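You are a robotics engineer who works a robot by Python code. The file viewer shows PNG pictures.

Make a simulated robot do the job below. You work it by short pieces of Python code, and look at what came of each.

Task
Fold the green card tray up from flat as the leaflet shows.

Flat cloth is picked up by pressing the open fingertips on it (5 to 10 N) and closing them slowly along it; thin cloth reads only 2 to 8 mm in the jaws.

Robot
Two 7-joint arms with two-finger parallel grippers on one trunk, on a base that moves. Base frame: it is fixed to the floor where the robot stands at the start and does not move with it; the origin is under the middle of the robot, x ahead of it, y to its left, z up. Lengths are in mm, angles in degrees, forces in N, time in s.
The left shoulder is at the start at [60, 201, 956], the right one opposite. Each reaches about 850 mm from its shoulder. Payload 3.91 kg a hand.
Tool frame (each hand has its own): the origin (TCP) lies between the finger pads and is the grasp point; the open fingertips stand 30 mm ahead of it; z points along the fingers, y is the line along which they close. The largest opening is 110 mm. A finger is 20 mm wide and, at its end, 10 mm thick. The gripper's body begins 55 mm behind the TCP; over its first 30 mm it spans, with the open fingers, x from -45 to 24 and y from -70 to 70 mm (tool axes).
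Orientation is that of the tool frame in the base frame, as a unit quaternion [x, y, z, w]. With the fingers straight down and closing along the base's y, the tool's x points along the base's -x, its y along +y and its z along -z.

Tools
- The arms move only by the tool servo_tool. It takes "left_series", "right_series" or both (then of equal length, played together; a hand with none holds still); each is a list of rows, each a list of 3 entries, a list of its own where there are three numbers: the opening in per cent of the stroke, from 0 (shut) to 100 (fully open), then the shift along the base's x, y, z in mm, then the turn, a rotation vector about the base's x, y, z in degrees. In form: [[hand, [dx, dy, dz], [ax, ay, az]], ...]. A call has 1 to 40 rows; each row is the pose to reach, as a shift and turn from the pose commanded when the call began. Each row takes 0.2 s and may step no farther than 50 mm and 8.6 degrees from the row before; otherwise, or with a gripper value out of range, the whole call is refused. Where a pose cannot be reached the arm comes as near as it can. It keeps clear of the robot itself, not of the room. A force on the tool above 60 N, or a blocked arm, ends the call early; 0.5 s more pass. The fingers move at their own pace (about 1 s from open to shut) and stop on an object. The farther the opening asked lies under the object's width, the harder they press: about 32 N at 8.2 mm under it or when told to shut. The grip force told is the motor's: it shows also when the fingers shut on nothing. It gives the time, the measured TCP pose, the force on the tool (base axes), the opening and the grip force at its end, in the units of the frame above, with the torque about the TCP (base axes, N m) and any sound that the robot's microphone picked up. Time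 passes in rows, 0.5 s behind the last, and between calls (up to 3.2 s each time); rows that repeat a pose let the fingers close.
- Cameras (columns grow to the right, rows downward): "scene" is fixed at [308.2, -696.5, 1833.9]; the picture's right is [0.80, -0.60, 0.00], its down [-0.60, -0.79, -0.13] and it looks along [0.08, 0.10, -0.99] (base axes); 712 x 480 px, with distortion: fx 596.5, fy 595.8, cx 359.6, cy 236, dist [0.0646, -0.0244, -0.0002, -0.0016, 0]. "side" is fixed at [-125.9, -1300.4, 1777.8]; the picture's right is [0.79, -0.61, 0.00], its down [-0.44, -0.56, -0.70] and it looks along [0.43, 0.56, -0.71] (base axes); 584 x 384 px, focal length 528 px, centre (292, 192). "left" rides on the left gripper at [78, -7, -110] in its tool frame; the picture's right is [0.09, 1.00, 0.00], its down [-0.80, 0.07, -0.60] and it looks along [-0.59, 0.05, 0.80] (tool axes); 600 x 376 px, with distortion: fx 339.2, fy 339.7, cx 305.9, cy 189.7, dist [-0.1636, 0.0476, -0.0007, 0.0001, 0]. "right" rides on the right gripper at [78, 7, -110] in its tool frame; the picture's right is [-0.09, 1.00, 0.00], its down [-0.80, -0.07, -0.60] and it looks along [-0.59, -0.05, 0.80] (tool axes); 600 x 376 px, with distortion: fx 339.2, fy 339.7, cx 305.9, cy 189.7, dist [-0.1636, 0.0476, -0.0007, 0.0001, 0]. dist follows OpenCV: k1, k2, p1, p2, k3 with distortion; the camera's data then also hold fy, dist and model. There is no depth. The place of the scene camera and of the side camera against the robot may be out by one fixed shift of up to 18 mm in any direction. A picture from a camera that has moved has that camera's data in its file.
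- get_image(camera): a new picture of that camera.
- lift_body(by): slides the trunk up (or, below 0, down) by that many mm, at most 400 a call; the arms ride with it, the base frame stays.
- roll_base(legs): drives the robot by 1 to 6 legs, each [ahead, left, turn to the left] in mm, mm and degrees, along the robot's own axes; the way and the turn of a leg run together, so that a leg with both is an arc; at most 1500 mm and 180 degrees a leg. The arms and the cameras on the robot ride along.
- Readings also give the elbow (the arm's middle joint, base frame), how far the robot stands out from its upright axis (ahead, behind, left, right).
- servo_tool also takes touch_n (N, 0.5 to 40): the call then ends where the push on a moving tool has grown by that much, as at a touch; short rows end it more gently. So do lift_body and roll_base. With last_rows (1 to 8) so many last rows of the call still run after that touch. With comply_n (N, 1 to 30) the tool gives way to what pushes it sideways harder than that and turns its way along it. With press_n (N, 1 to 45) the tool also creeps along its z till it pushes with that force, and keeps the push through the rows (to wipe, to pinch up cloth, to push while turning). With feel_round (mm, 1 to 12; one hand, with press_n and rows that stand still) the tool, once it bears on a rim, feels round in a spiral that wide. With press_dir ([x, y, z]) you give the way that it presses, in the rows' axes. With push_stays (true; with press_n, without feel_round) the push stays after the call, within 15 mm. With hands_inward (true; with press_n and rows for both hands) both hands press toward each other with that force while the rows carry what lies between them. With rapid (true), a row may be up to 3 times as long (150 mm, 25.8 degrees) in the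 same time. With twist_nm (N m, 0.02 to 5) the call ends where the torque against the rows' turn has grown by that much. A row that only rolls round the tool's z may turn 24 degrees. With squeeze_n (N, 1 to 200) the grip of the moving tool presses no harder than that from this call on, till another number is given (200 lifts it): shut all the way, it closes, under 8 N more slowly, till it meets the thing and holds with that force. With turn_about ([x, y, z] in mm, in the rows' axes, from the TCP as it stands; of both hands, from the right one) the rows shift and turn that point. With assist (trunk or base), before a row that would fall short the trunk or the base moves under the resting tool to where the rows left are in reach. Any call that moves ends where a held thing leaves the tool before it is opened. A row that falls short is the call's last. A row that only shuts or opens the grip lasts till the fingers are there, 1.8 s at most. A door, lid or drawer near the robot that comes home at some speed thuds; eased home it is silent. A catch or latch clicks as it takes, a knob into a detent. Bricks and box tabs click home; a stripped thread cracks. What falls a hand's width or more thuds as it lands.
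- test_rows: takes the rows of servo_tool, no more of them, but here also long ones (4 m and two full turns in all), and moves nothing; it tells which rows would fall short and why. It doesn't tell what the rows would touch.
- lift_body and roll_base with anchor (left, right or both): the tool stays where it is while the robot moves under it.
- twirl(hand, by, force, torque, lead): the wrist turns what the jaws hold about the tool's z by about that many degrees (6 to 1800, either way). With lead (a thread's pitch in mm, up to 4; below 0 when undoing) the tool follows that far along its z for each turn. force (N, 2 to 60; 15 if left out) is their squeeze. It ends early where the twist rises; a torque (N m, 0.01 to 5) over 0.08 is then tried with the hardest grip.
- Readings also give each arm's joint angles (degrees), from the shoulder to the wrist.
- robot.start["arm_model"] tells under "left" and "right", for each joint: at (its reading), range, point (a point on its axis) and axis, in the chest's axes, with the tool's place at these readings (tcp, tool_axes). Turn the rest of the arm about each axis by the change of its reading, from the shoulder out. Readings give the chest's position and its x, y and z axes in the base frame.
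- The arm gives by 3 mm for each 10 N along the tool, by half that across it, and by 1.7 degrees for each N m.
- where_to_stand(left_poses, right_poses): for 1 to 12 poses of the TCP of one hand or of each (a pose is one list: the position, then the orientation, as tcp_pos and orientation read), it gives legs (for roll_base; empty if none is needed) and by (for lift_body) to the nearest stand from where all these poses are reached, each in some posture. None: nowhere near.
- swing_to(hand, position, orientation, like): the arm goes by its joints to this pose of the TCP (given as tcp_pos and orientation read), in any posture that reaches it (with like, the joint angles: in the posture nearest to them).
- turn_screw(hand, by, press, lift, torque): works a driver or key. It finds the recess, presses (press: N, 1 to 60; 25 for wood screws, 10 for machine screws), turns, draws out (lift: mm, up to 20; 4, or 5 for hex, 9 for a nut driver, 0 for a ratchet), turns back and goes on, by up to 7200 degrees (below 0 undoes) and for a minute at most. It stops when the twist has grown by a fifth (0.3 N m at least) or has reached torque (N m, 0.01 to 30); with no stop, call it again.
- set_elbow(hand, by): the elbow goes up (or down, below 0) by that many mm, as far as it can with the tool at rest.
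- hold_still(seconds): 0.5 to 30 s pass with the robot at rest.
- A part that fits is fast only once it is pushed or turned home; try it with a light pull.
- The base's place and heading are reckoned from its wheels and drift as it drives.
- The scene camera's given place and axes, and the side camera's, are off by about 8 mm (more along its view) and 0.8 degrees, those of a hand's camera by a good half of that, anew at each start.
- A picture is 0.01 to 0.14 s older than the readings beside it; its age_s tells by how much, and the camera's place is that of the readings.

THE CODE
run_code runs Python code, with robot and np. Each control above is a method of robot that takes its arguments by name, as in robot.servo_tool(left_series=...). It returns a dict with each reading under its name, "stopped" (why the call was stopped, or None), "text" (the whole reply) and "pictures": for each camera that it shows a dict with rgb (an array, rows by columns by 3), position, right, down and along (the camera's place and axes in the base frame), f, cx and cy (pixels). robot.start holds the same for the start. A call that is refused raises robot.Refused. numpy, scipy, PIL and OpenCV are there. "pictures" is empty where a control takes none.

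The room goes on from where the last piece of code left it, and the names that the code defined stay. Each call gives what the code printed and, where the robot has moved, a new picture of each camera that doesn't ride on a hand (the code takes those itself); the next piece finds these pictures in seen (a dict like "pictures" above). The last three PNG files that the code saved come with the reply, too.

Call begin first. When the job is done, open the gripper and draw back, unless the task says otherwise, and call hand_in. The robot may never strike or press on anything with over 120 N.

Request:
begin()

```text
The code runs in /workdir/runs/start0.
t: 0.0
left_tcp_pos: [375.2, -34.2, 1100.8]
left_orientation: [0.0, 1.0, -0.001, -0.002]
left_ft_force: [0.2, -0.1, -0.2]
left_moment: [0.06, -0.01, 0.03]
left_opening: 109.7
left_grip_force: 0.1
left_joint angles: [-50.1, 27.5, -4.6, 72.2, -11.8, 94.9, 46.3]
left_elbow: [161.6, 193.6, 1276.5]
right_tcp_pos: [288.2, -409.8, 1051.5]
right_orientation: [0.0, 1.0, 0.001, -0.001]
right_ft_force: [-0.8, 0.0, 1.2]
right_moment: [-0.01, -0.01, 0.02]
right_opening: 110.0
right_grip_force: 0.1
right_joint angles: [24.4, -11.3, 1.9, 97.1, -18.1, 86.5, -22.6]
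right_elbow: [1.5, -287.0, 1275.5]
trunk travel left (down, up): [-400.0, 190.0]
robot x, y, heading: [1.0, -2.3, 0.2]
stands out: [429.0, 287.0, 298.0, 480.0]
chest position: [0.9, 0.4, 955.7]
chest axes: [[1.0, 0.0, -0.001], [0.0, 1.0, 0.0009], [0.001, -0.0009, 1.0]]
at 0 s; pictures: scene, side
```

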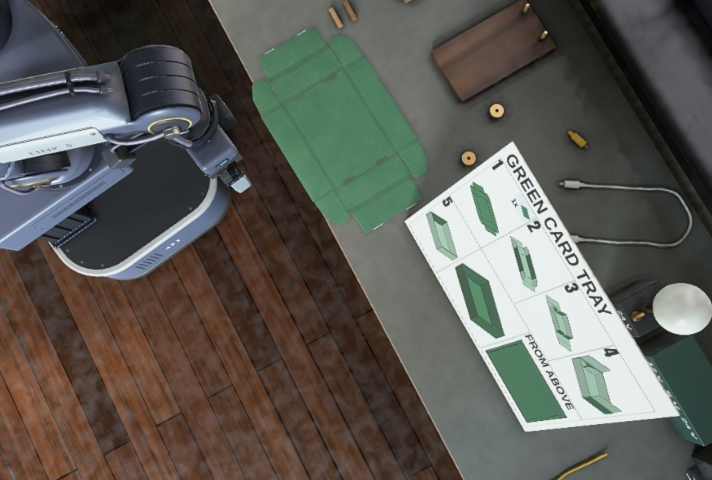

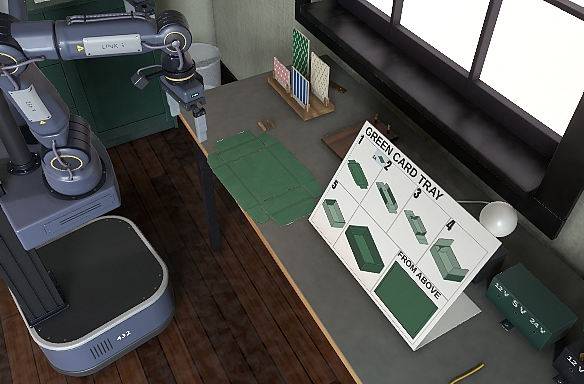

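```python
from PIL import Image
import cv2, json
print(robot.start.keys())
print({k:v for k,v in robot.start.items() if k not in ('pictures',)})
P=robot.start['pictures']
for k,v in P.items():
    print(k,{a:b for a,b in v.items() if a!='rgb'})
im=Image.fromarray(P['scene']['rgb'])
im.crop((390,130,690,440)).resize((1200,1240),Image.LANCZOS).save('a.png')
im.crop((230,10,450,250)).resize((1100,1200),Image.LANCZOS).save('b.png')
Image.fromarray(P['side']['rgb']).crop((290,110,520,360)).resize((1150,1250),Image.LANCZOS).save('c.png')
```

```text
dict_keys(['stopped', 'text', 't', 'left_tcp_pos', 'left_orientation', 'left_ft_force', 'left_moment', 'left_opening', 'left_grip_force', 'left_joint angles', 'left_elbow', 'right_tcp_pos', 'right_orientation', 'right_ft_force', 'right_moment', 'right_opening', 'right_grip_force', 'right_joint angles', 'right_elbow', 'trunk travel left (down, up)', 'robot x, y, heading', 'stands out', 'chest position', 'chest axes', 'pictures', 'arm_model'])
{'stopped': None, 'text': 't: 0.0\nleft_tcp_pos: [375.2, -34.2, 1100.8]\nleft_orientation: [0.0, 1.0, -0.001, -0.002]\nleft_ft_force: [0.2, -0.1, -0.2]\nleft_moment: [0.06, -0.01, 0.03]\nleft_opening: 109.7\nleft_grip_force: 0.1\nleft_joint angles: [-50.1, 27.5, -4.6, 72.2, -11.8, 94.9, 46.3]\nleft_elbow: [161.6, 193.6, 1276.5]\nright_tcp_pos: [288.2, -409.8, 1051.5]\nright_orientation: [0.0, 1.0, 0.001, -0.001]\nright_ft_force: [-0.8, 0.0, 1.2]\nright_moment: [-0.01, -0.01, 0.02]\nright_opening: 110.0\nright_grip_force: 0.1\nright_joint angles: [24.4, -11.3, 1.9, 97.1, -18.1, 86.5, -22.6]\nright_elbow: [1.5, -287.0, 1275.5]\ntrunk travel left (down, up): [-400.0, 190.0]\nrobot x, y, heading: [1.0, -2.3, 0.2]\nstands out: [429.0, 287.0, 298.0, 480.0]\nchest position: [0.9, 0.4, 955.7]\nchest axes: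 [[1.0, 0.0, -0.001], [0.0, 1.0, 0.0009], [0.001, -0.0009, 1.0]]', 't': 0.0, 'left_tcp_pos': [375.2, -34.2, 1100.8], 'left_orientation': [0.0, 1.0, -0.001, -0.002], 'left_ft_force': [0.2, -0.1, -0.2], 'left_moment': [0.06, -0.01, 0.03], 'left_opening': 109.7, 'left_grip_force': 0.1, 'left_joint angles': [-50.1, 27.5, -4.6, 72.2, -11.8, 94.9, 46.3], 'left_elbow': [161.6, 193.6, 1276.5], 'right_tcp_pos': [288.2, -409.8, 1051.5], 'right_orientation': [0.0, 1.0, 0.001, -0.001], 'right_ft_force': [-0.8, 0.0, 1.2], 'right_moment': [-0.01, -0.01, 0.02], 'right_opening': 110.0, 'right_grip_force': 0.1, 'right_joint angles': [24.4, -11.3, 1.9, 97.1, -18.1, 86.5, -22.6], 'right_elbow': [1.5, -287.0, 1275.5], 'trunk travel left (down, up)': [-400.0, 190.0], 'robot x, y, heading': [1.0, -2.3, 0.2], 'stands out': [429.0, 287.0, 298.0, 480.0], 'chest position': [0.9, 0.4, 955.7], 'chest axes': [[1.0, 0.0, -0.001], [0.0, 1.0, 0.0009], [0.001, -0.0009, 1.0]], 'arm_model': {'left': {'at': [-50.13, 27.47, -4.57, 72.16, -11.77, 94.94, 46.28], 'range': [[-129.0, 129.0], [-84.0, 118.0], [-147.0, 147.0], [2.0, 152.0], [-164.0, 164.0], [-115.0, 115.0], [-172.0, 172.0]], 'point': [[59.2, 146.9, -151.0], [59.0, 202.3, 0.1], [88.9, 199.5, 97.0], [158.6, 193.0, 323.0], [227.4, 121.1, 331.7], [373.5, -31.6, 350.3], [373.5, -31.7, 280.3]], 'axis': [[-0.001, 0.3437, 0.9391], [0.7677, 0.602, -0.2196], [-0.2947, 0.0274, -0.9552], [0.7199, 0.6638, -0.2031], [-0.6885, 0.7199, -0.0875], [0.7227, 0.6912, 0.0001], [-0.001, 0.0009, 1.0]], 'slides': [False, False, False, False, False, False, False], 'tcp': [373.7, -31.8, 145.3], 'tool_axes': [[-1.0, 0.0, -0.001], [0.0, 1.0, -0.0009], [0.001, -0.0009, -1.0]]}, 'right': {'at': [24.35, -11.3, 1.91, 97.07, -18.12, 86.48, -22.57], 'range': [[-129.0, 129.0], [-84.0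, 118.0], [-147.0, 147.0], [2.0, 152.0], [-164.0, 164.0], [-115.0, 115.0], [-172.0, 172.0]], 'point': [[59.2, -145.5, -150.8], [59.0, -200.5, 0.5], [40.8, -226.9, 96.7], [-1.7, -288.2, 321.2], [90.4, -326.5, 315.2], [285.9, -407.8, 302.5], [286.0, -407.8, 232.5]], 'axis': [[0.001, 0.3421, -0.9397], [0.412, 0.8561, 0.3121], [-0.1796, -0.2595, 0.9489], [0.3821, 0.8705, 0.3103], [0.9217, -0.3832, -0.06], [0.3839, 0.9234, -0.0002], [0.0012, -0.0007, -1.0]], 'slides': [False, False, False, False, False, False, False], 'tcp': [286.1, -407.9, 97.5], 'tool_axes': [[-1.0, 0.0, -0.0012], [0.0, 1.0, -0.0007], [0.0012, -0.0007, -1.0]]}}}
scene {'position': array([ 308.2, -696.5, 1833.9]), 'right': array([ 0.7979, -0.6027,  0.    ]), 'down': array([-0.5978, -0.7915, -0.1272]), 'along': array([ 0.0767,  0.1015, -0.9919]), 'f': 596.5, 'cx': 359.6, 'cy': 236.0, 'fy': 595.8, 'dist': array([ 0.0646, -0.0244, -0.0002, -0.0016,  0.    ]), 'model': 'radial', 'age_s': 0.056}
right {'position': array([ 210.4, -403.6, 1161.3]), 'right': array([0.0879, 0.9961, 0.0018]), 'down': array([ 0.8023, -0.0719,  0.5925]), 'along': array([ 0.5904, -0.0506, -0.8056]), 'f': 339.2, 'cx': 305.9, 'cy': 189.7, 'fy': 339.7, 'dist': array([-1.636e-01,  4.760e-02, -7.000e-04,  1.000e-04,  0.000e+00]), 'model': 'radial', 'age_s': 0.042}
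left {'position': array([ 298.2,  -40.7, 1209.7]), 'right': array([-0.0879,  0.9961,  0.0017]), 'down': array([0.8009, 0.0698, 0.5947]), 'along': array([ 0.5923,  0.0536, -0.8039]), 'f': 339.2, 'cx': 305.9, 'cy': 189.7, 'fy': 339.7, 'dist': array([-1.636e-01,  4.760e-02, -7.000e-04,  1.000e-04,  0.000e+00]), 'model': 'radial', 'age_s': 0.019}
side {'position': array([ -125.9, -1300.4,  1777.8]), 'right': array([ 0.7898, -0.6133,  0.    ]), 'down': array([-0.4362, -0.5618, -0.703 ]), 'along': array([ 0.4311,  0.5552, -0.7112]), 'f': 527.5, 'cx': 292.0, 'cy': 192.0, 'age_s': 0.095}
at 0 s; pictures: a.png, b.png, c.png
```

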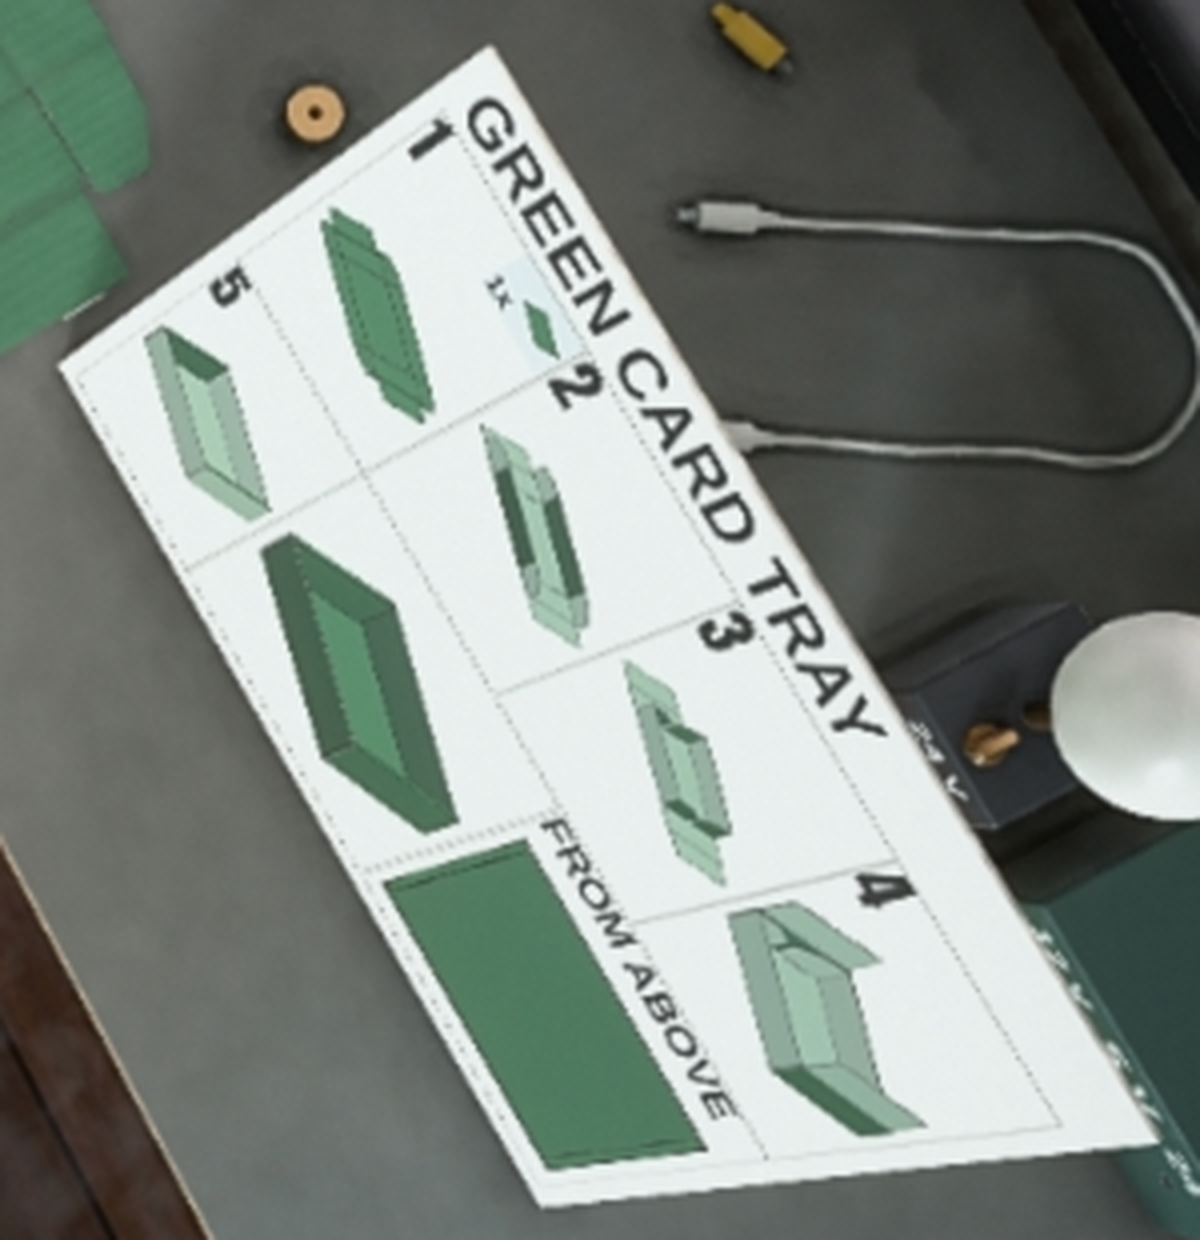

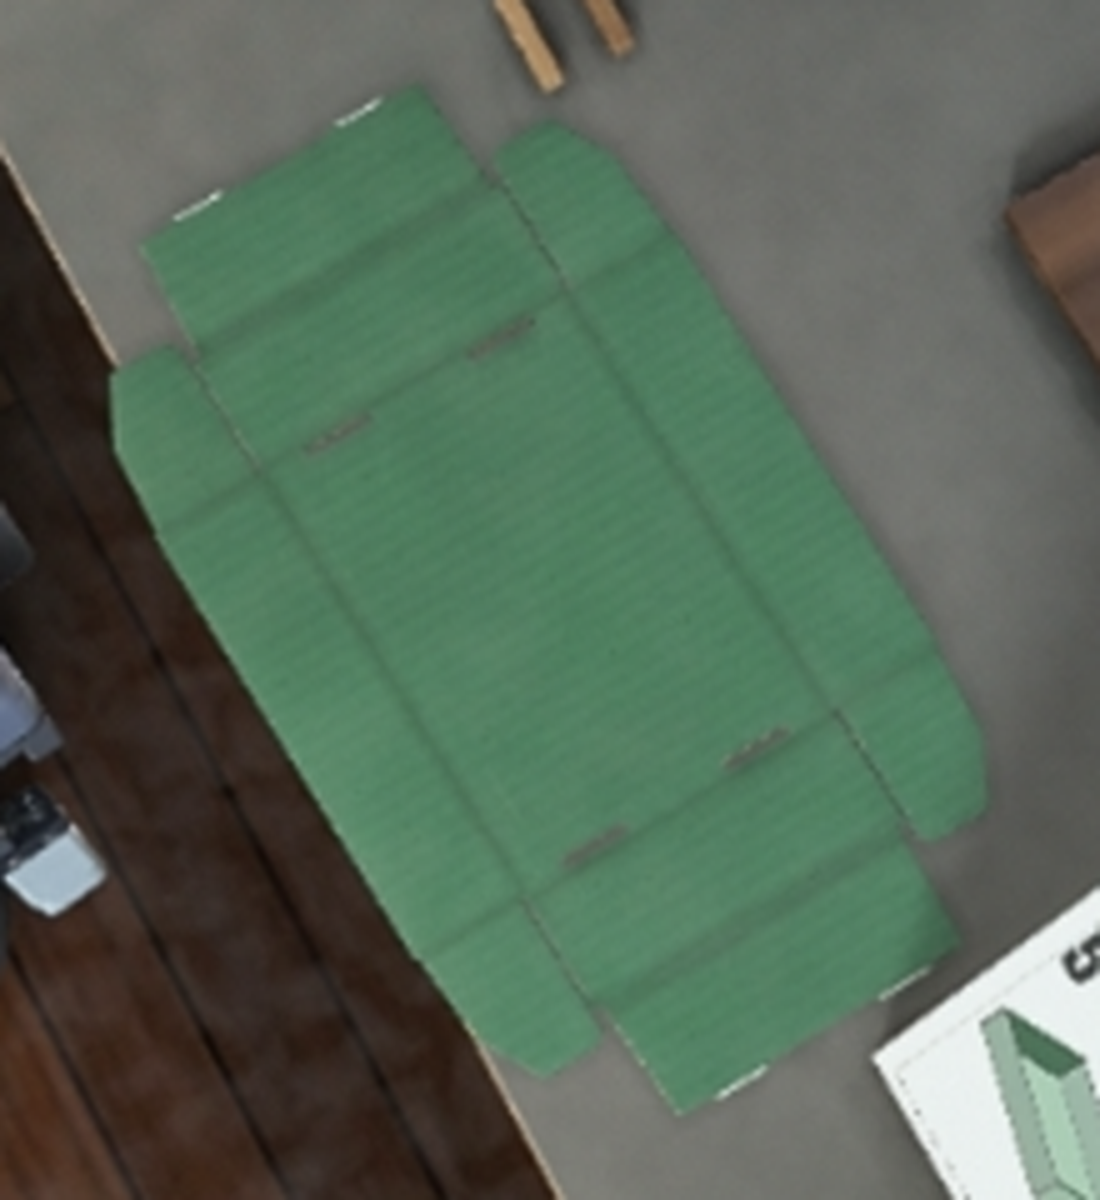

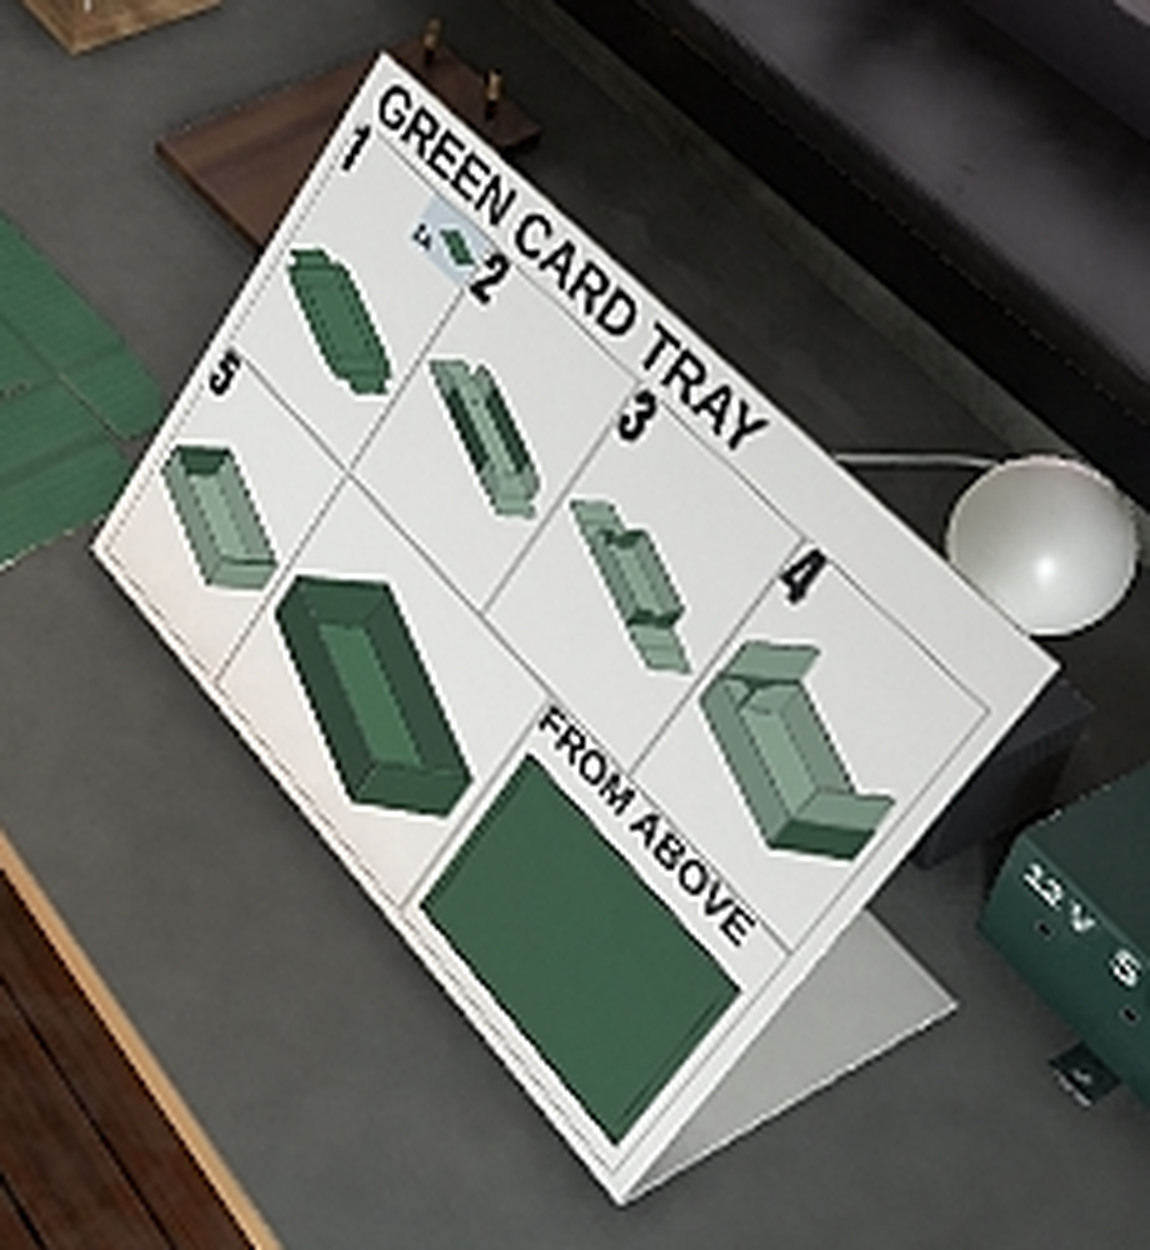

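```python
for k in ('left','right'):
    Image.fromarray(P[k]['rgb']).resize((1200,752),Image.LANCZOS).save(k+'.png')
Image.fromarray(P['side']['rgb']).resize((1752,1152),Image.LANCZOS).save('c.png')
```

```text
at 0 s; pictures: left.png, right.png, c.png
```

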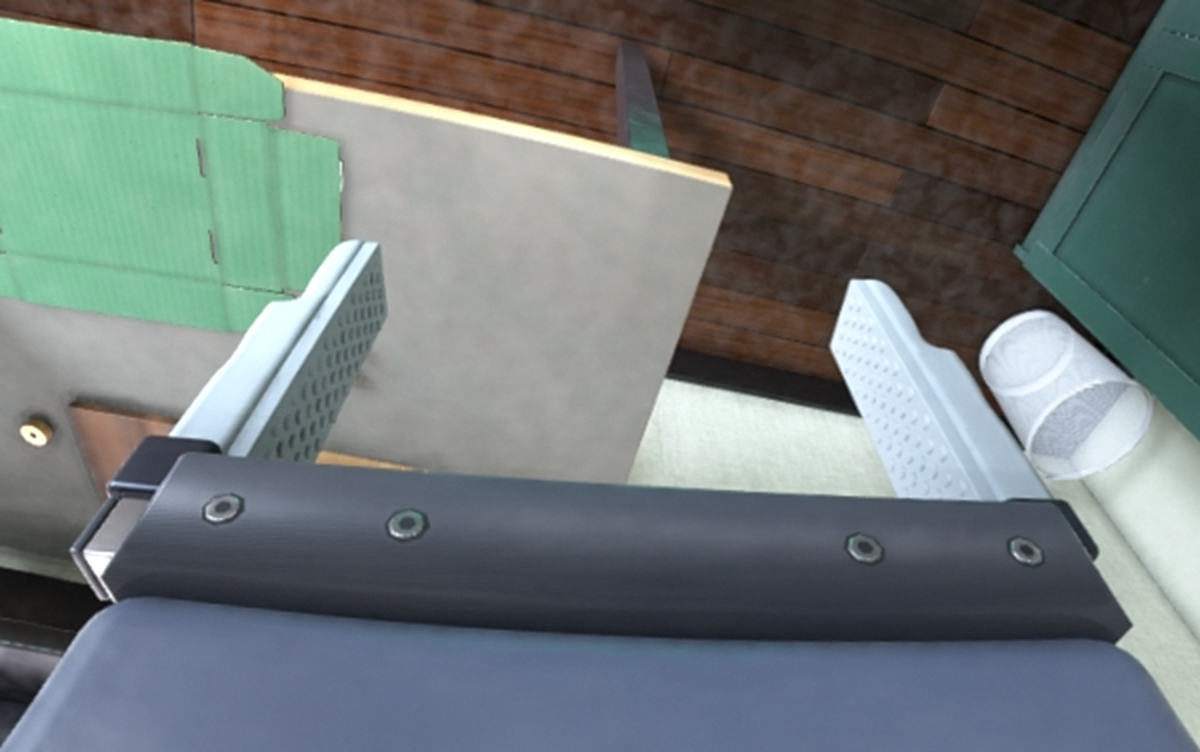

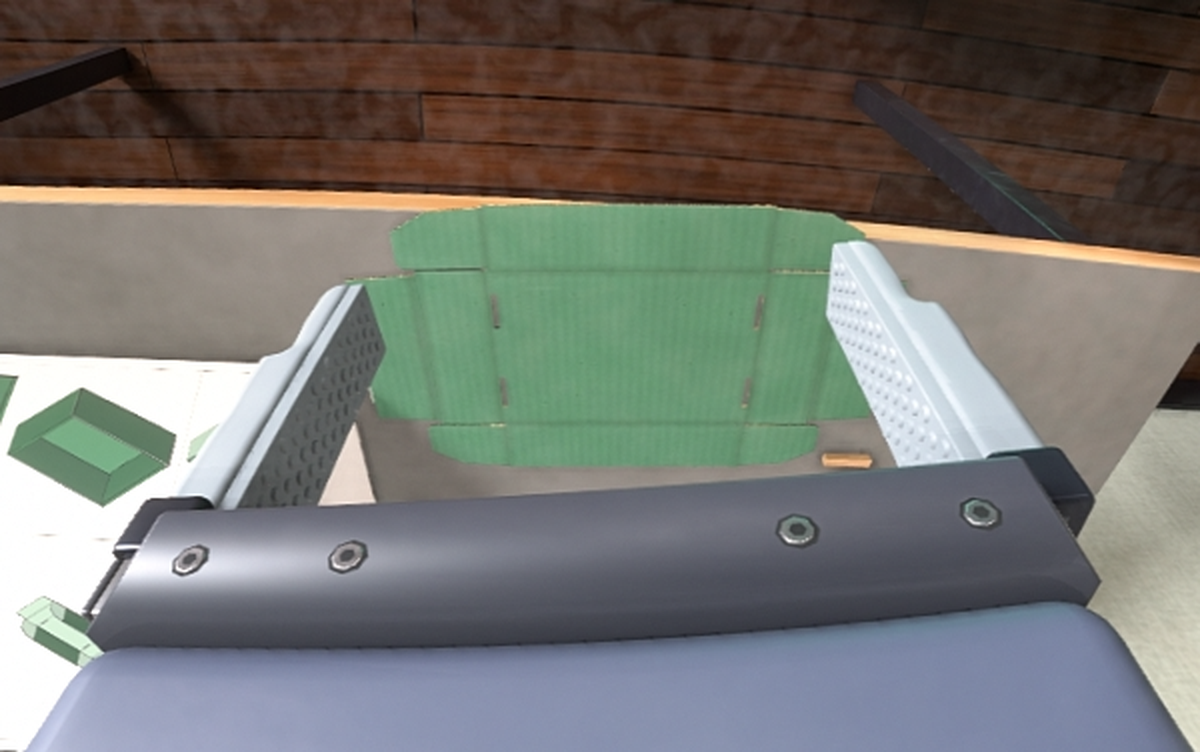

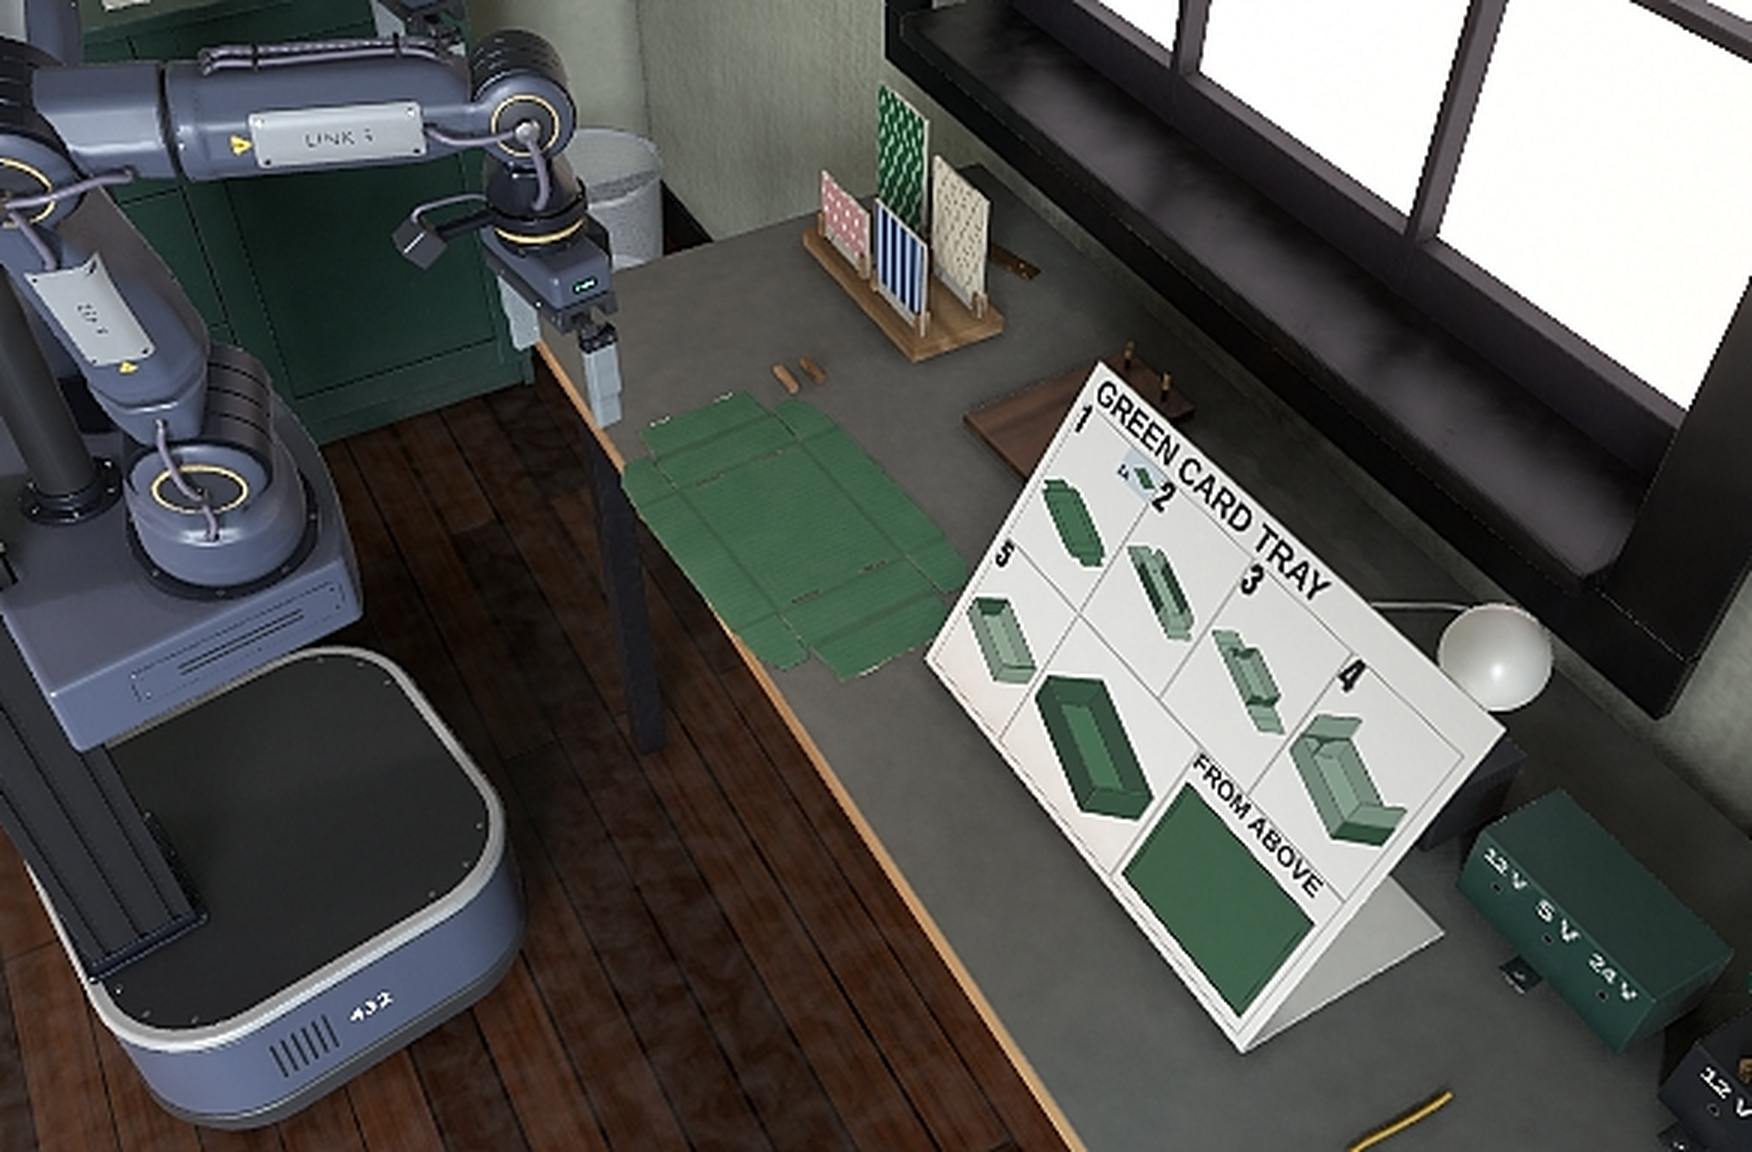

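```python
from scipy.spatial.transform import Rotation as Rot
np.set_printoptions(precision=1,suppress=True,linewidth=160)
def camK(c):
    return np.array([[c['f'],0,c['cx']],[0,c.get('fy',c['f']),c['cy']],[0,0,1.]]), np.array(c.get('dist',np.zeros(5)),float)
def camR(c):
    R=np.array([c['right'],c['down'],c['along']],float)
    u,s,vt=np.linalg.svd(R); return u@vt
def ray(c,uv):
    K,d=camK(c)
    p=cv2.undistortPointsIter(np.array([[uv]],float),K,d,None,None,(cv2.TERM_CRITERIA_COUNT|cv2.TERM_CRITERIA_EPS,50,1e-9))[0,0]
    v=camR(c).T@np.array([p[0],p[1],1.]); return np.array(c['position'],float), v/np.linalg.norm(v)
def proj(c,X):
    X=np.atleast_2d(np.array(X,float)); K,d=camK(c)
    Y=(X-np.array(c['position']))@camR(c).T
    x=Y[:,0]/Y[:,2]; y=Y[:,1]/Y[:,2]; r2=x*x+y*y
    k=1+d[0]*r2+d[1]*r2**2+d[4]*r2**3
    xd=x*k+2*d[2]*x*y+d[3]*(r2+2*x*x); yd=y*k+d[2]*(r2+2*y*y)+2*d[3]*x*y
    out=np.stack([K[0,0]*xd+K[0,2],K[1,1]*yd+K[1,2]],1)
    out[(Y[:,2]<=0)|(r2>3)]=-1e4
    return out
def onz(c,uv,z):
    o,v=ray(c,uv); return o+v*(z-o[2])/v[2]
def tri(obs):
    A=np.zeros((3,3));b=np.zeros(3)
    for c,uv in obs:
        o,v=ray(c,uv);M=np.eye(3)-np.outer(v,v);A+=M;b+=M@o
    X=np.linalg.solve(A,b)
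    return X,[np.linalg.norm(np.cross(X-ray(c,uv)[0],ray(c,uv)[1])) for c,uv in obs]
def ortho(c,z,xr,yr,s=2.0,grid=50):
    # picture: up = +x, left = +y
    xs=np.arange(xr[1],xr[0],-1/s); ys=np.arange(yr[1],yr[0],-1/s)
    Y,X=np.meshgrid(ys,xs)
    uv=proj(c,np.stack([X.ravel(),Y.ravel(),np.full(X.size,z)],1)).astype(np.float32)
    im=cv2.remap(c['rgb'],uv[:,0].reshape(X.shape),uv[:,1].reshape(X.shape),cv2.INTER_CUBIC)
    im=np.ascontiguousarray(im)
    if grid:
        for x in range(int(np.ceil(xr[0]/grid)*grid),int(xr[1]),grid):
            r=int(round((xr[1]-x)*s)); cv2.line(im,(0,r),(14,r),(255,255,0),1); cv2.putText(im,str(x),(16,r+4),0,0.45,(255,255,0),1)
            for y in range(int(np.ceil(yr[0]/grid)*grid),int(yr[1]),grid):
                q=int(round((yr[1]-y)*s)); cv2.drawMarker(im,(q,r),(255,255,0),cv2.MARKER_CROSS,7,1)
        for y in range(int(np.ceil(yr[0]/grid)*grid),int(yr[1]),grid):
            q=int(round((yr[1]-y)*s)); cv2.putText(im,str(y),(q-18,14),0,0.45,(255,255,0),1)
    return im
def save(a,n): Image.fromarray(a).save(n)
S=P['scene'];Rr=P['right'];L=P['left'];Sd=P['side']
def sc(x,y): return (230+x/5-0.4,10+y/5-0.4)
def h(x,y): return (x/2-0.25,y/2-0.25)
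def sd(x,y): return (x/3-0.33,y/3-0.33)
print(tri([(S,sc(262,470)),(Rr,h(773,271)),(L,h(201,113))]))
print(tri([(Rr,h(773,271)),(L,h(201,113))]))
print(tri([(S,sc(262,470)),(Sd,sd(681,490))]))
print(tri([(S,sc(565,287)),(Rr,h(746,424)),(L,h(220,285))]))
print(tri([(Rr,h(746,424)),(L,h(220,285))]))
print(tri([(S,sc(524,900)),(Rr,h(483,269))]))
print(tri([(S,sc(836,710)),(Rr,h(505,425))]))
```

```text
(array([ 425.8, -308.7,  763. ]), [np.float64(5.771176260926739), np.float64(6.588464829739382), np.float64(2.16734906464367)])
(array([ 429.5, -313.3,  753.6]), [np.float64(1.2750348814066523), np.float64(1.2750348814065957)])
(array([ 422.3, -295.8,  753.5]), [np.float64(5.392650864523997), np.float64(5.392650864524027)])
(array([ 556.6, -322.3,  766.4]), [np.float64(7.090929633433504), np.float64(8.573046137624589), np.float64(3.2064387121259155)])
(array([ 564.2, -328.4,  754.7]), [np.float64(2.6984802219259416), np.float64(2.698480221925831)])
(array([ 400.5, -497.7,  780.6]), [np.float64(5.028316219944469), np.float64(5.028316219944503)])
(array([ 535.1, -508.8,  771.4]), [np.float64(5.155644444946124), np.float64(5.155644444946094)])
at 0 s; pictures: none, as the robot has not moved
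```

```python
save(ortho(S,754,(300,900),(-750,0),1.8),'a.png')
save(ortho(Rr,754,(300,700),(-700,-150),2.4),'b.png')
# leaflet rectified
src=np.float32([[1100/3,362/3],[1505/3,730/3],[1243/3,1052/3],[926/3,660/3]])
dst=np.float32([[0,0],[1500,0],[1500,1000],[0,1000]])
save(cv2.warpPerspective(Sd['rgb'],cv2.getPerspectiveTransform(src,dst),(1500,1000),flags=cv2.INTER_CUBIC),'c.png')
for a,b in [((514,141),sd(1100,362)),((679,415),sd(1505,730)),((525,431),sd(1243,1052)),((405,221),sd(926,660))]:
    print(tri([(S,a),(Sd,b)]))
```

```text
(array([ 618.2, -633.5, 1022.3]), [np.float64(5.663503783983182), np.float64(5.663503783983141)])
(array([  560. , -1050.5,  1019.4]), [np.float64(1.9564109895485788), np.float64(1.9564109895484374)])
(array([  412.9, -1030. ,   753.7]), [np.float64(2.7835225433220065), np.float64(2.7835225433221114)])
(array([ 469.9, -611. ,  755.9]), [np.float64(5.479558338702722), np.float64(5.479558338702743)])
at 0 s; pictures: a.png, b.png, c.png
```

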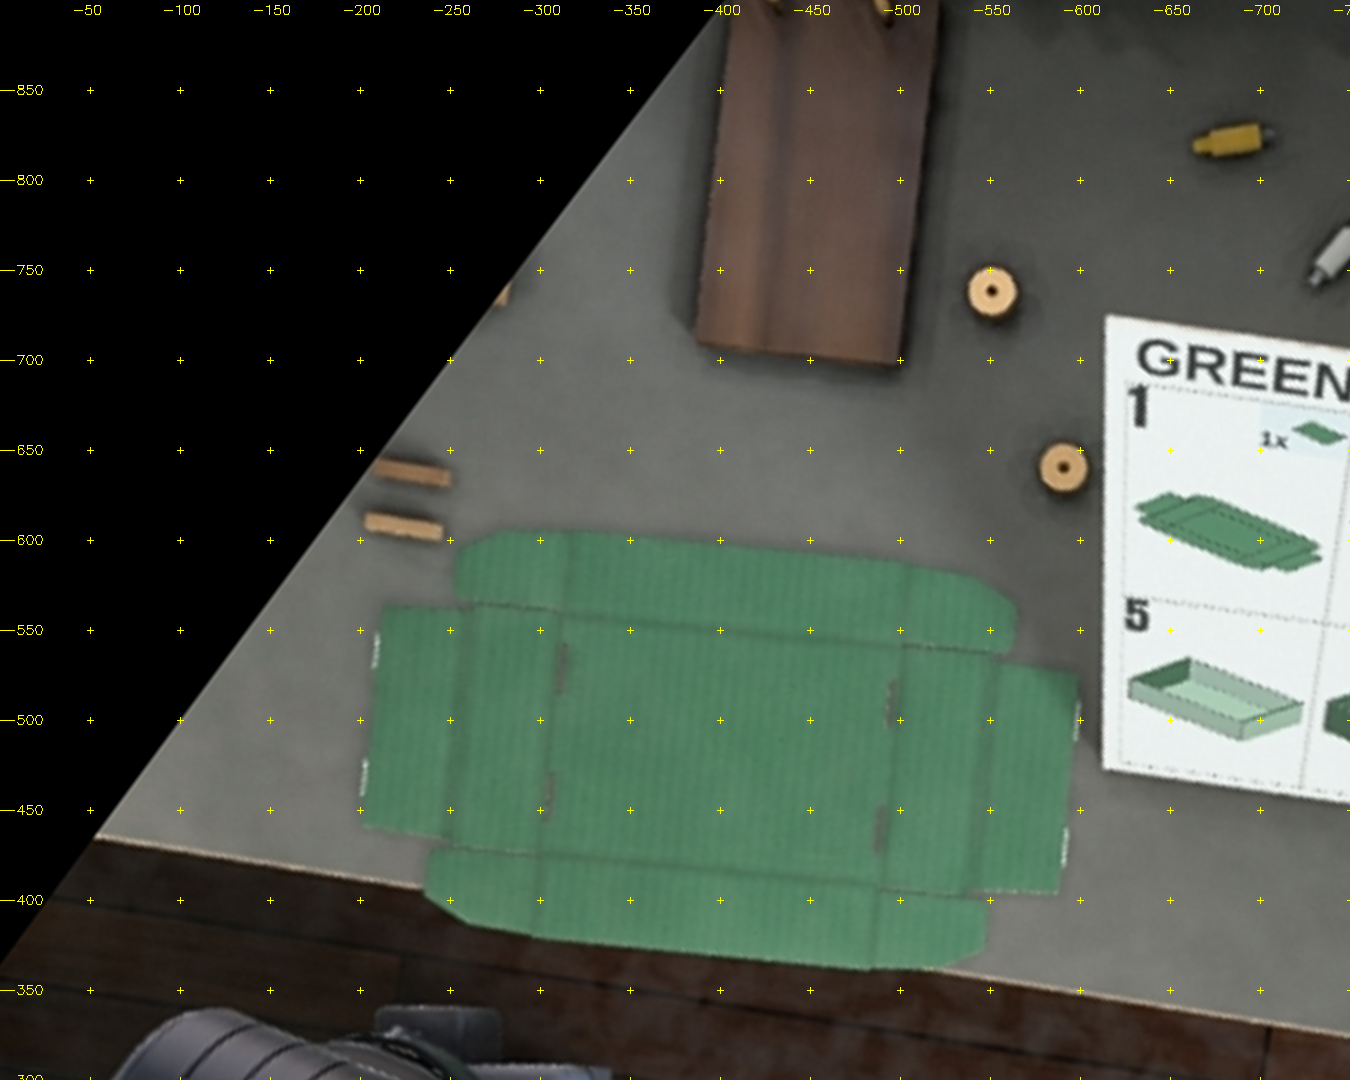

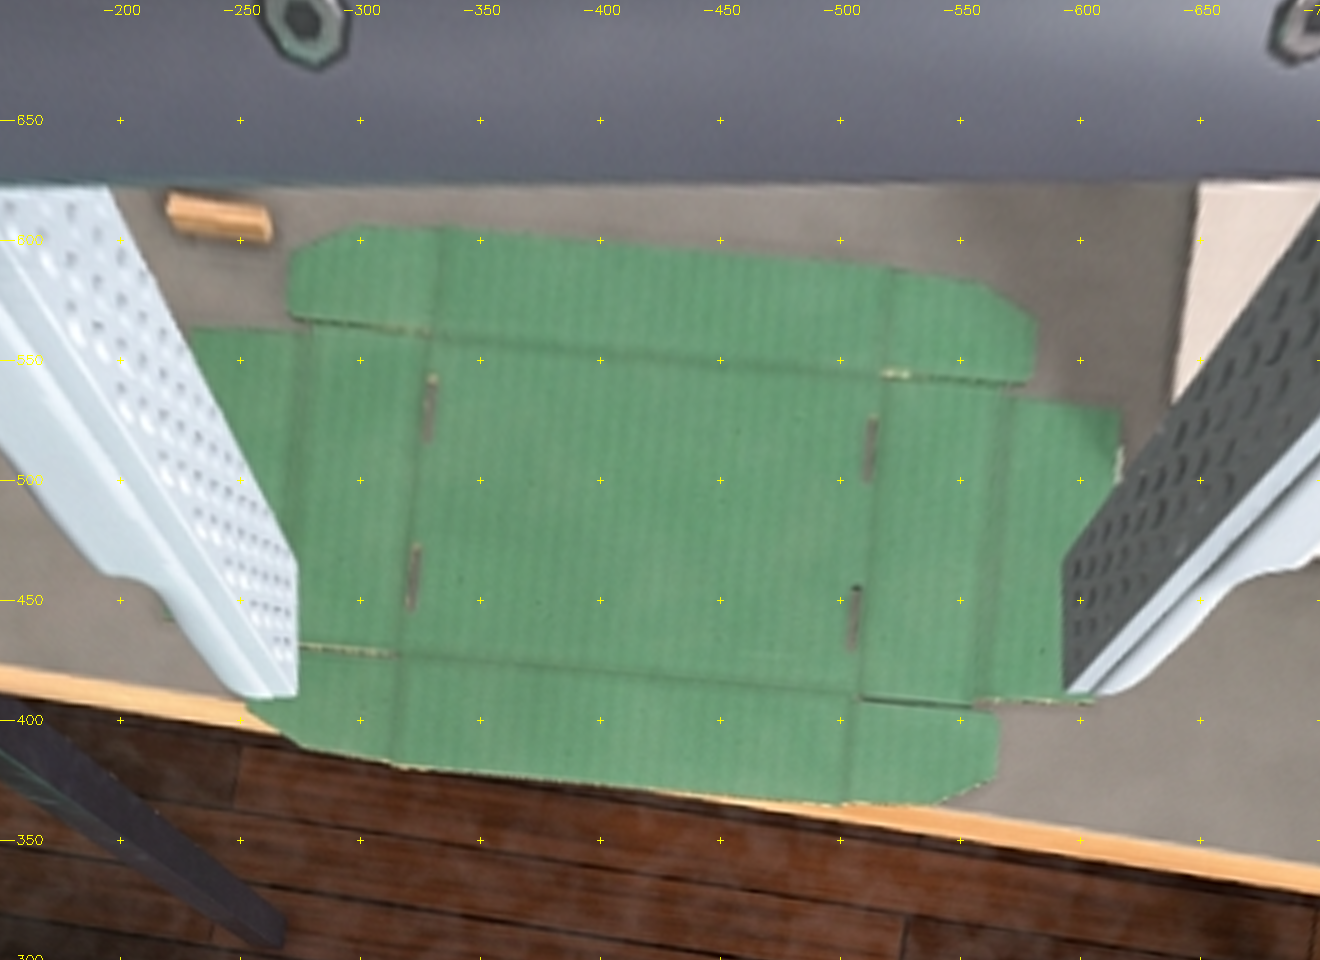

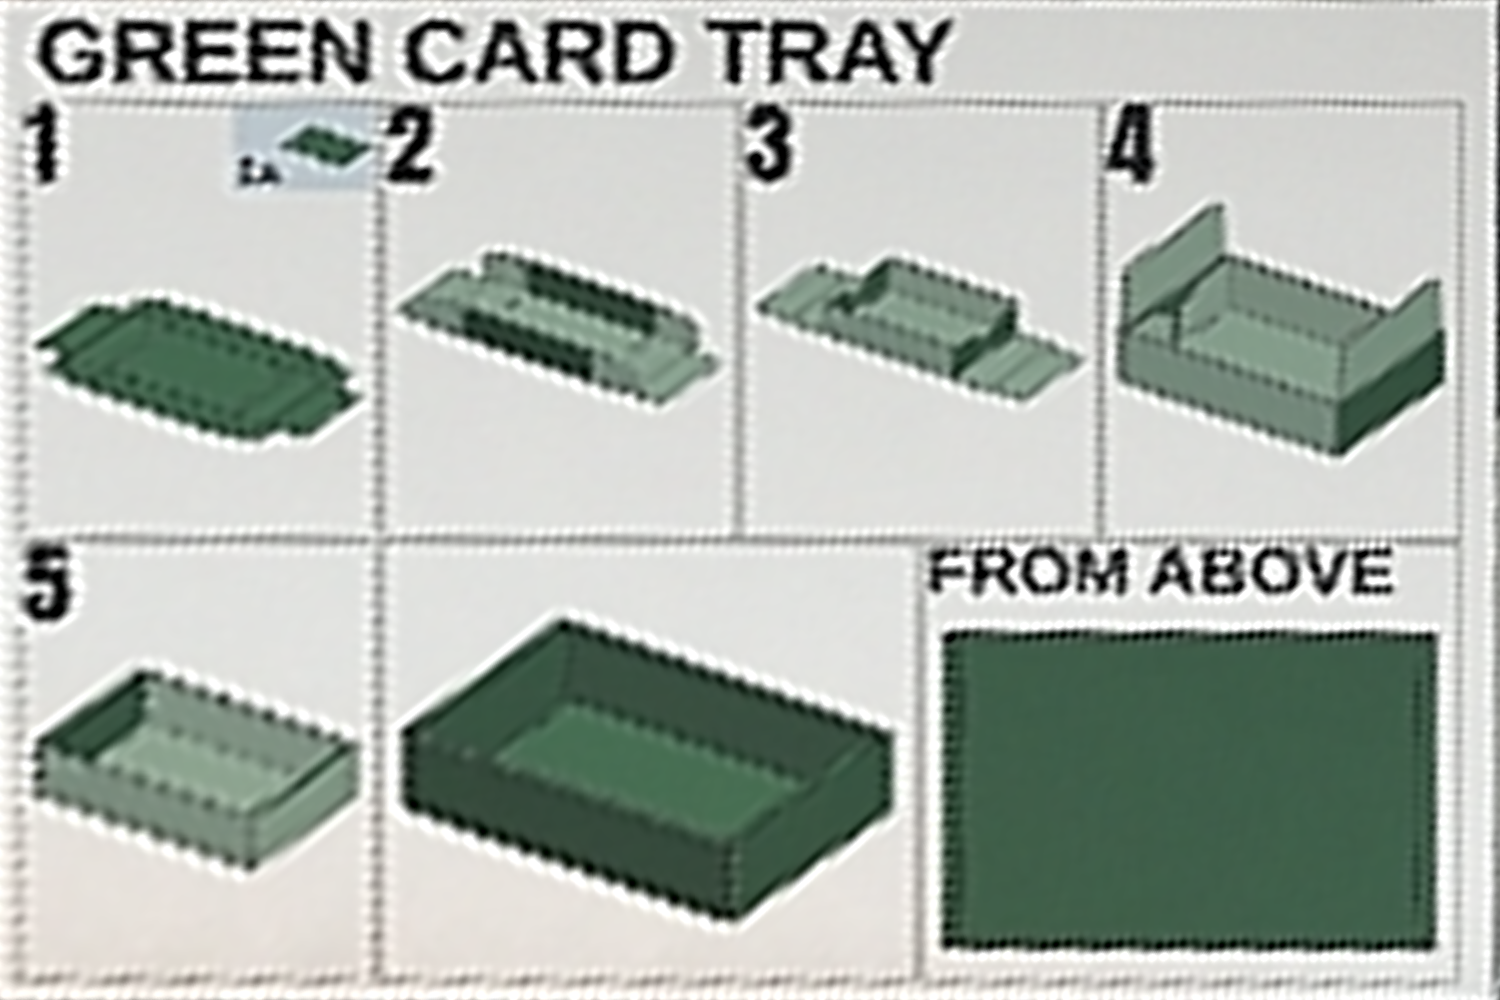

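```python
save(ortho(L,754,(300,1000),(-600,200),1.5),'a.png')
for p in [(275,81),(731,187),(630,482)]: print('L edge',onz(L,h(*p),754))
for p in [(0,201),(400,211),(880,238),(1199,270)]: print('R edge',onz(Rr,h(*p),754))
print('legs',onz(L,h(628,42),0),onz(Rr,h(865,88),0),onz(Rr,h(125,60),0))
print('cab',onz(L,h(1018,250),0), 'bin', onz(L,h(1025,350),0))
for p in [(918,360),(1002,330),(805,242),(787,380),(812,370)]: print('side',onz(Sd,sd(*p),754))
print([m for m in dir(robot) if not m.startswith('_')])
```

```text
L edge [ 407.5 -255.6  754. ]
L edge [459.5  57.8 754. ]
L edge [751.8  16.9 754. ]
R edge [ 317.4 -840.5  754. ]
R edge [ 362.5 -553.5  754. ]
R edge [ 408.3 -241.5  754. ]
R edge [447.3  14.3 754. ]
legs [489.2   4.4   0. ] [493.4   0.3   0. ] [  309.1 -1250.7     0. ]
cab [786.4 843.5   0. ] bin [1023.7  971.9    0. ]
side [ 725.7 -274.1  754. ]
side [ 830.  -288.6  754. ]
side [761.6 -22.4 754. ]
side [ 597.2 -217.   754. ]
side [ 627.5 -219.4  754. ]
['Refused', 'start']
at 0 s; pictures: a.png
```

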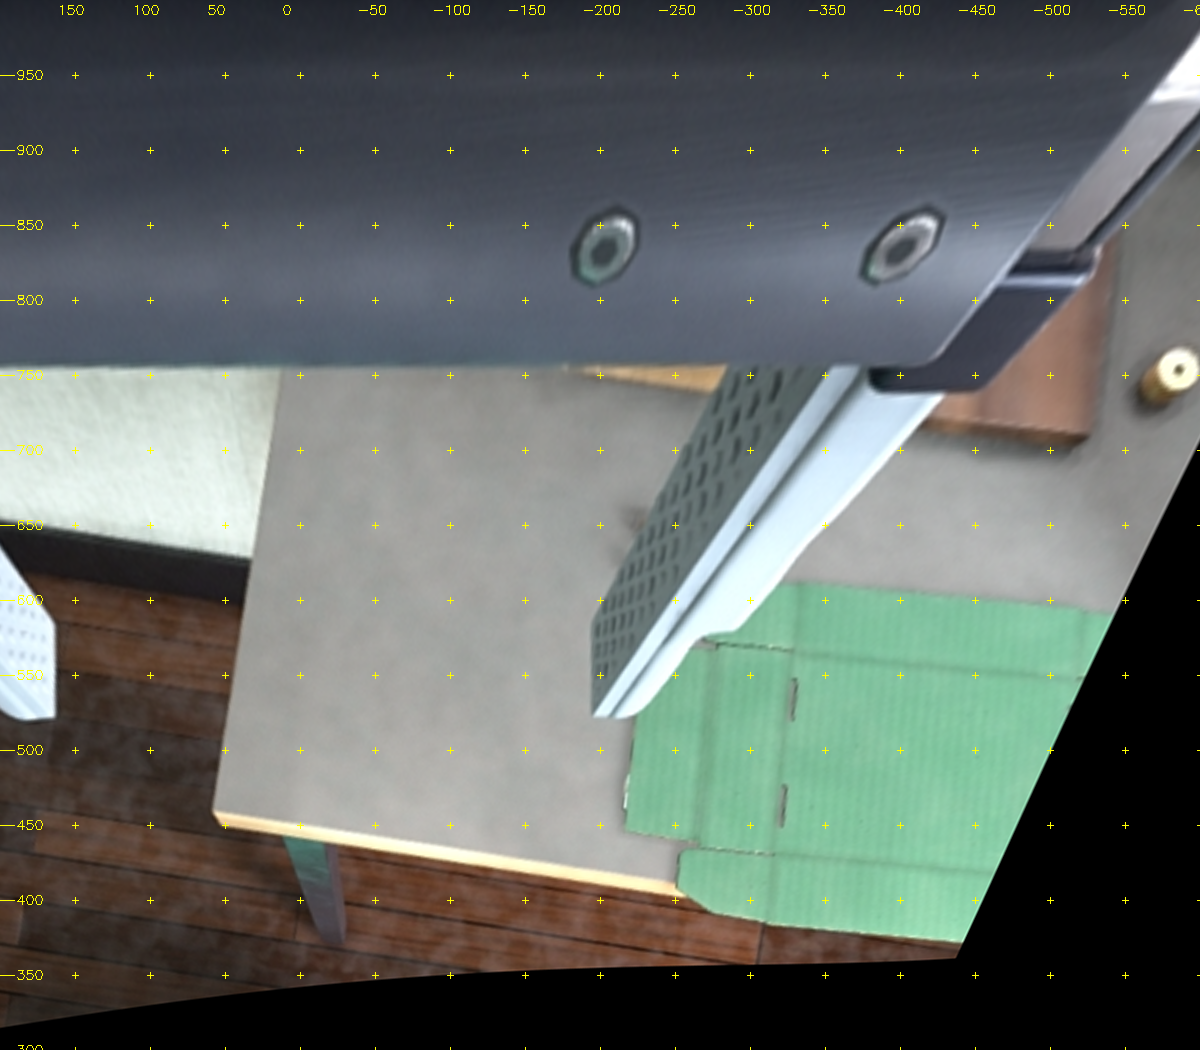

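```python
st=dict(robot.start)
def upd(r,show=True):
    global st
    for k,v in r.items():
        if k not in('pictures',): st[k]=v
    if show:
        print('t',r.get('t'),'stopped:',r.get('stopped'))
        for hnd in('left','right'):
            if hnd+'_tcp_pos' in r: print(' ',hnd,r[hnd+'_tcp_pos'],r[hnd+'_orientation'],'F',r[hnd+'_ft_force'],'M',r[hnd+'_moment'],'op',r[hnd+'_opening'],'g',r[hnd+'_grip_force'],'q',r[hnd+'_joint angles'])
        known=('t:','left_','right_','trunk','robot x','stands','chest')
        for ln in r['text'].split('\n'):
            if not ln.startswith(known): print('  >>',ln)
    return r
r=upd(robot.roll_base(legs=[[-20,-285,-8.5]]))
print(r['text'])
```

```text
t 2.3 stopped: None
  left [324.7, -375.2, 1099.0] [0.071, 0.997, 0.001, -0.001] F [0.6, 0.0, 0.6] M [-0.01, -0.01, -0.01] op 109.7 g 0.0 q [-50.1, 27.6, -4.6, 72.1, -11.8, 95.0, 46.3]
  right [184.4, -736.6, 1051.6] [0.071, 0.997, 0.001, -0.001] F [0.7, -0.3, 0.6] M [-0.03, 0.0, 0.03] op 110.0 g 0.1 q [24.4, -11.2, 1.9, 96.9, -18.1, 86.6, -22.6]
t: 2.3
left_tcp_pos: [324.7, -375.2, 1099.0]
left_orientation: [0.071, 0.997, 0.001, -0.001]
left_ft_force: [0.6, 0.0, 0.6]
left_moment: [-0.01, -0.01, -0.01]
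left_opening: 109.7
left_grip_force: 0.0
left_joint angles: [-50.1, 27.6, -4.6, 72.1, -11.8, 95.0, 46.3]
left_elbow: [145.2, -123.3, 1279.5]
right_tcp_pos: [184.4, -736.6, 1051.6]
right_orientation: [0.071, 0.997, 0.001, -0.001]
right_ft_force: [0.7, -0.3, 0.6]
right_moment: [-0.03, 0.0, 0.03]
right_opening: 110.0
right_grip_force: 0.1
right_joint angles: [24.4, -11.2, 1.9, 96.9, -18.1, 86.6, -22.6]
right_elbow: [-83.3, -575.0, 1275.2]
trunk travel left (down, up): [-400.0, 190.0]
robot x, y, heading: [-44.0, -287.4, -8.2]
stands out: [429.0, 287.0, 298.0, 481.0]
chest position: [-42.4, -288.6, 955.9]
chest axes: [[0.9898, -0.1426, -0.0011], [0.1426, 0.9898, 0.0011], [0.0009, -0.0013, 1.0]]
at 2 s; pictures: scene, side
```

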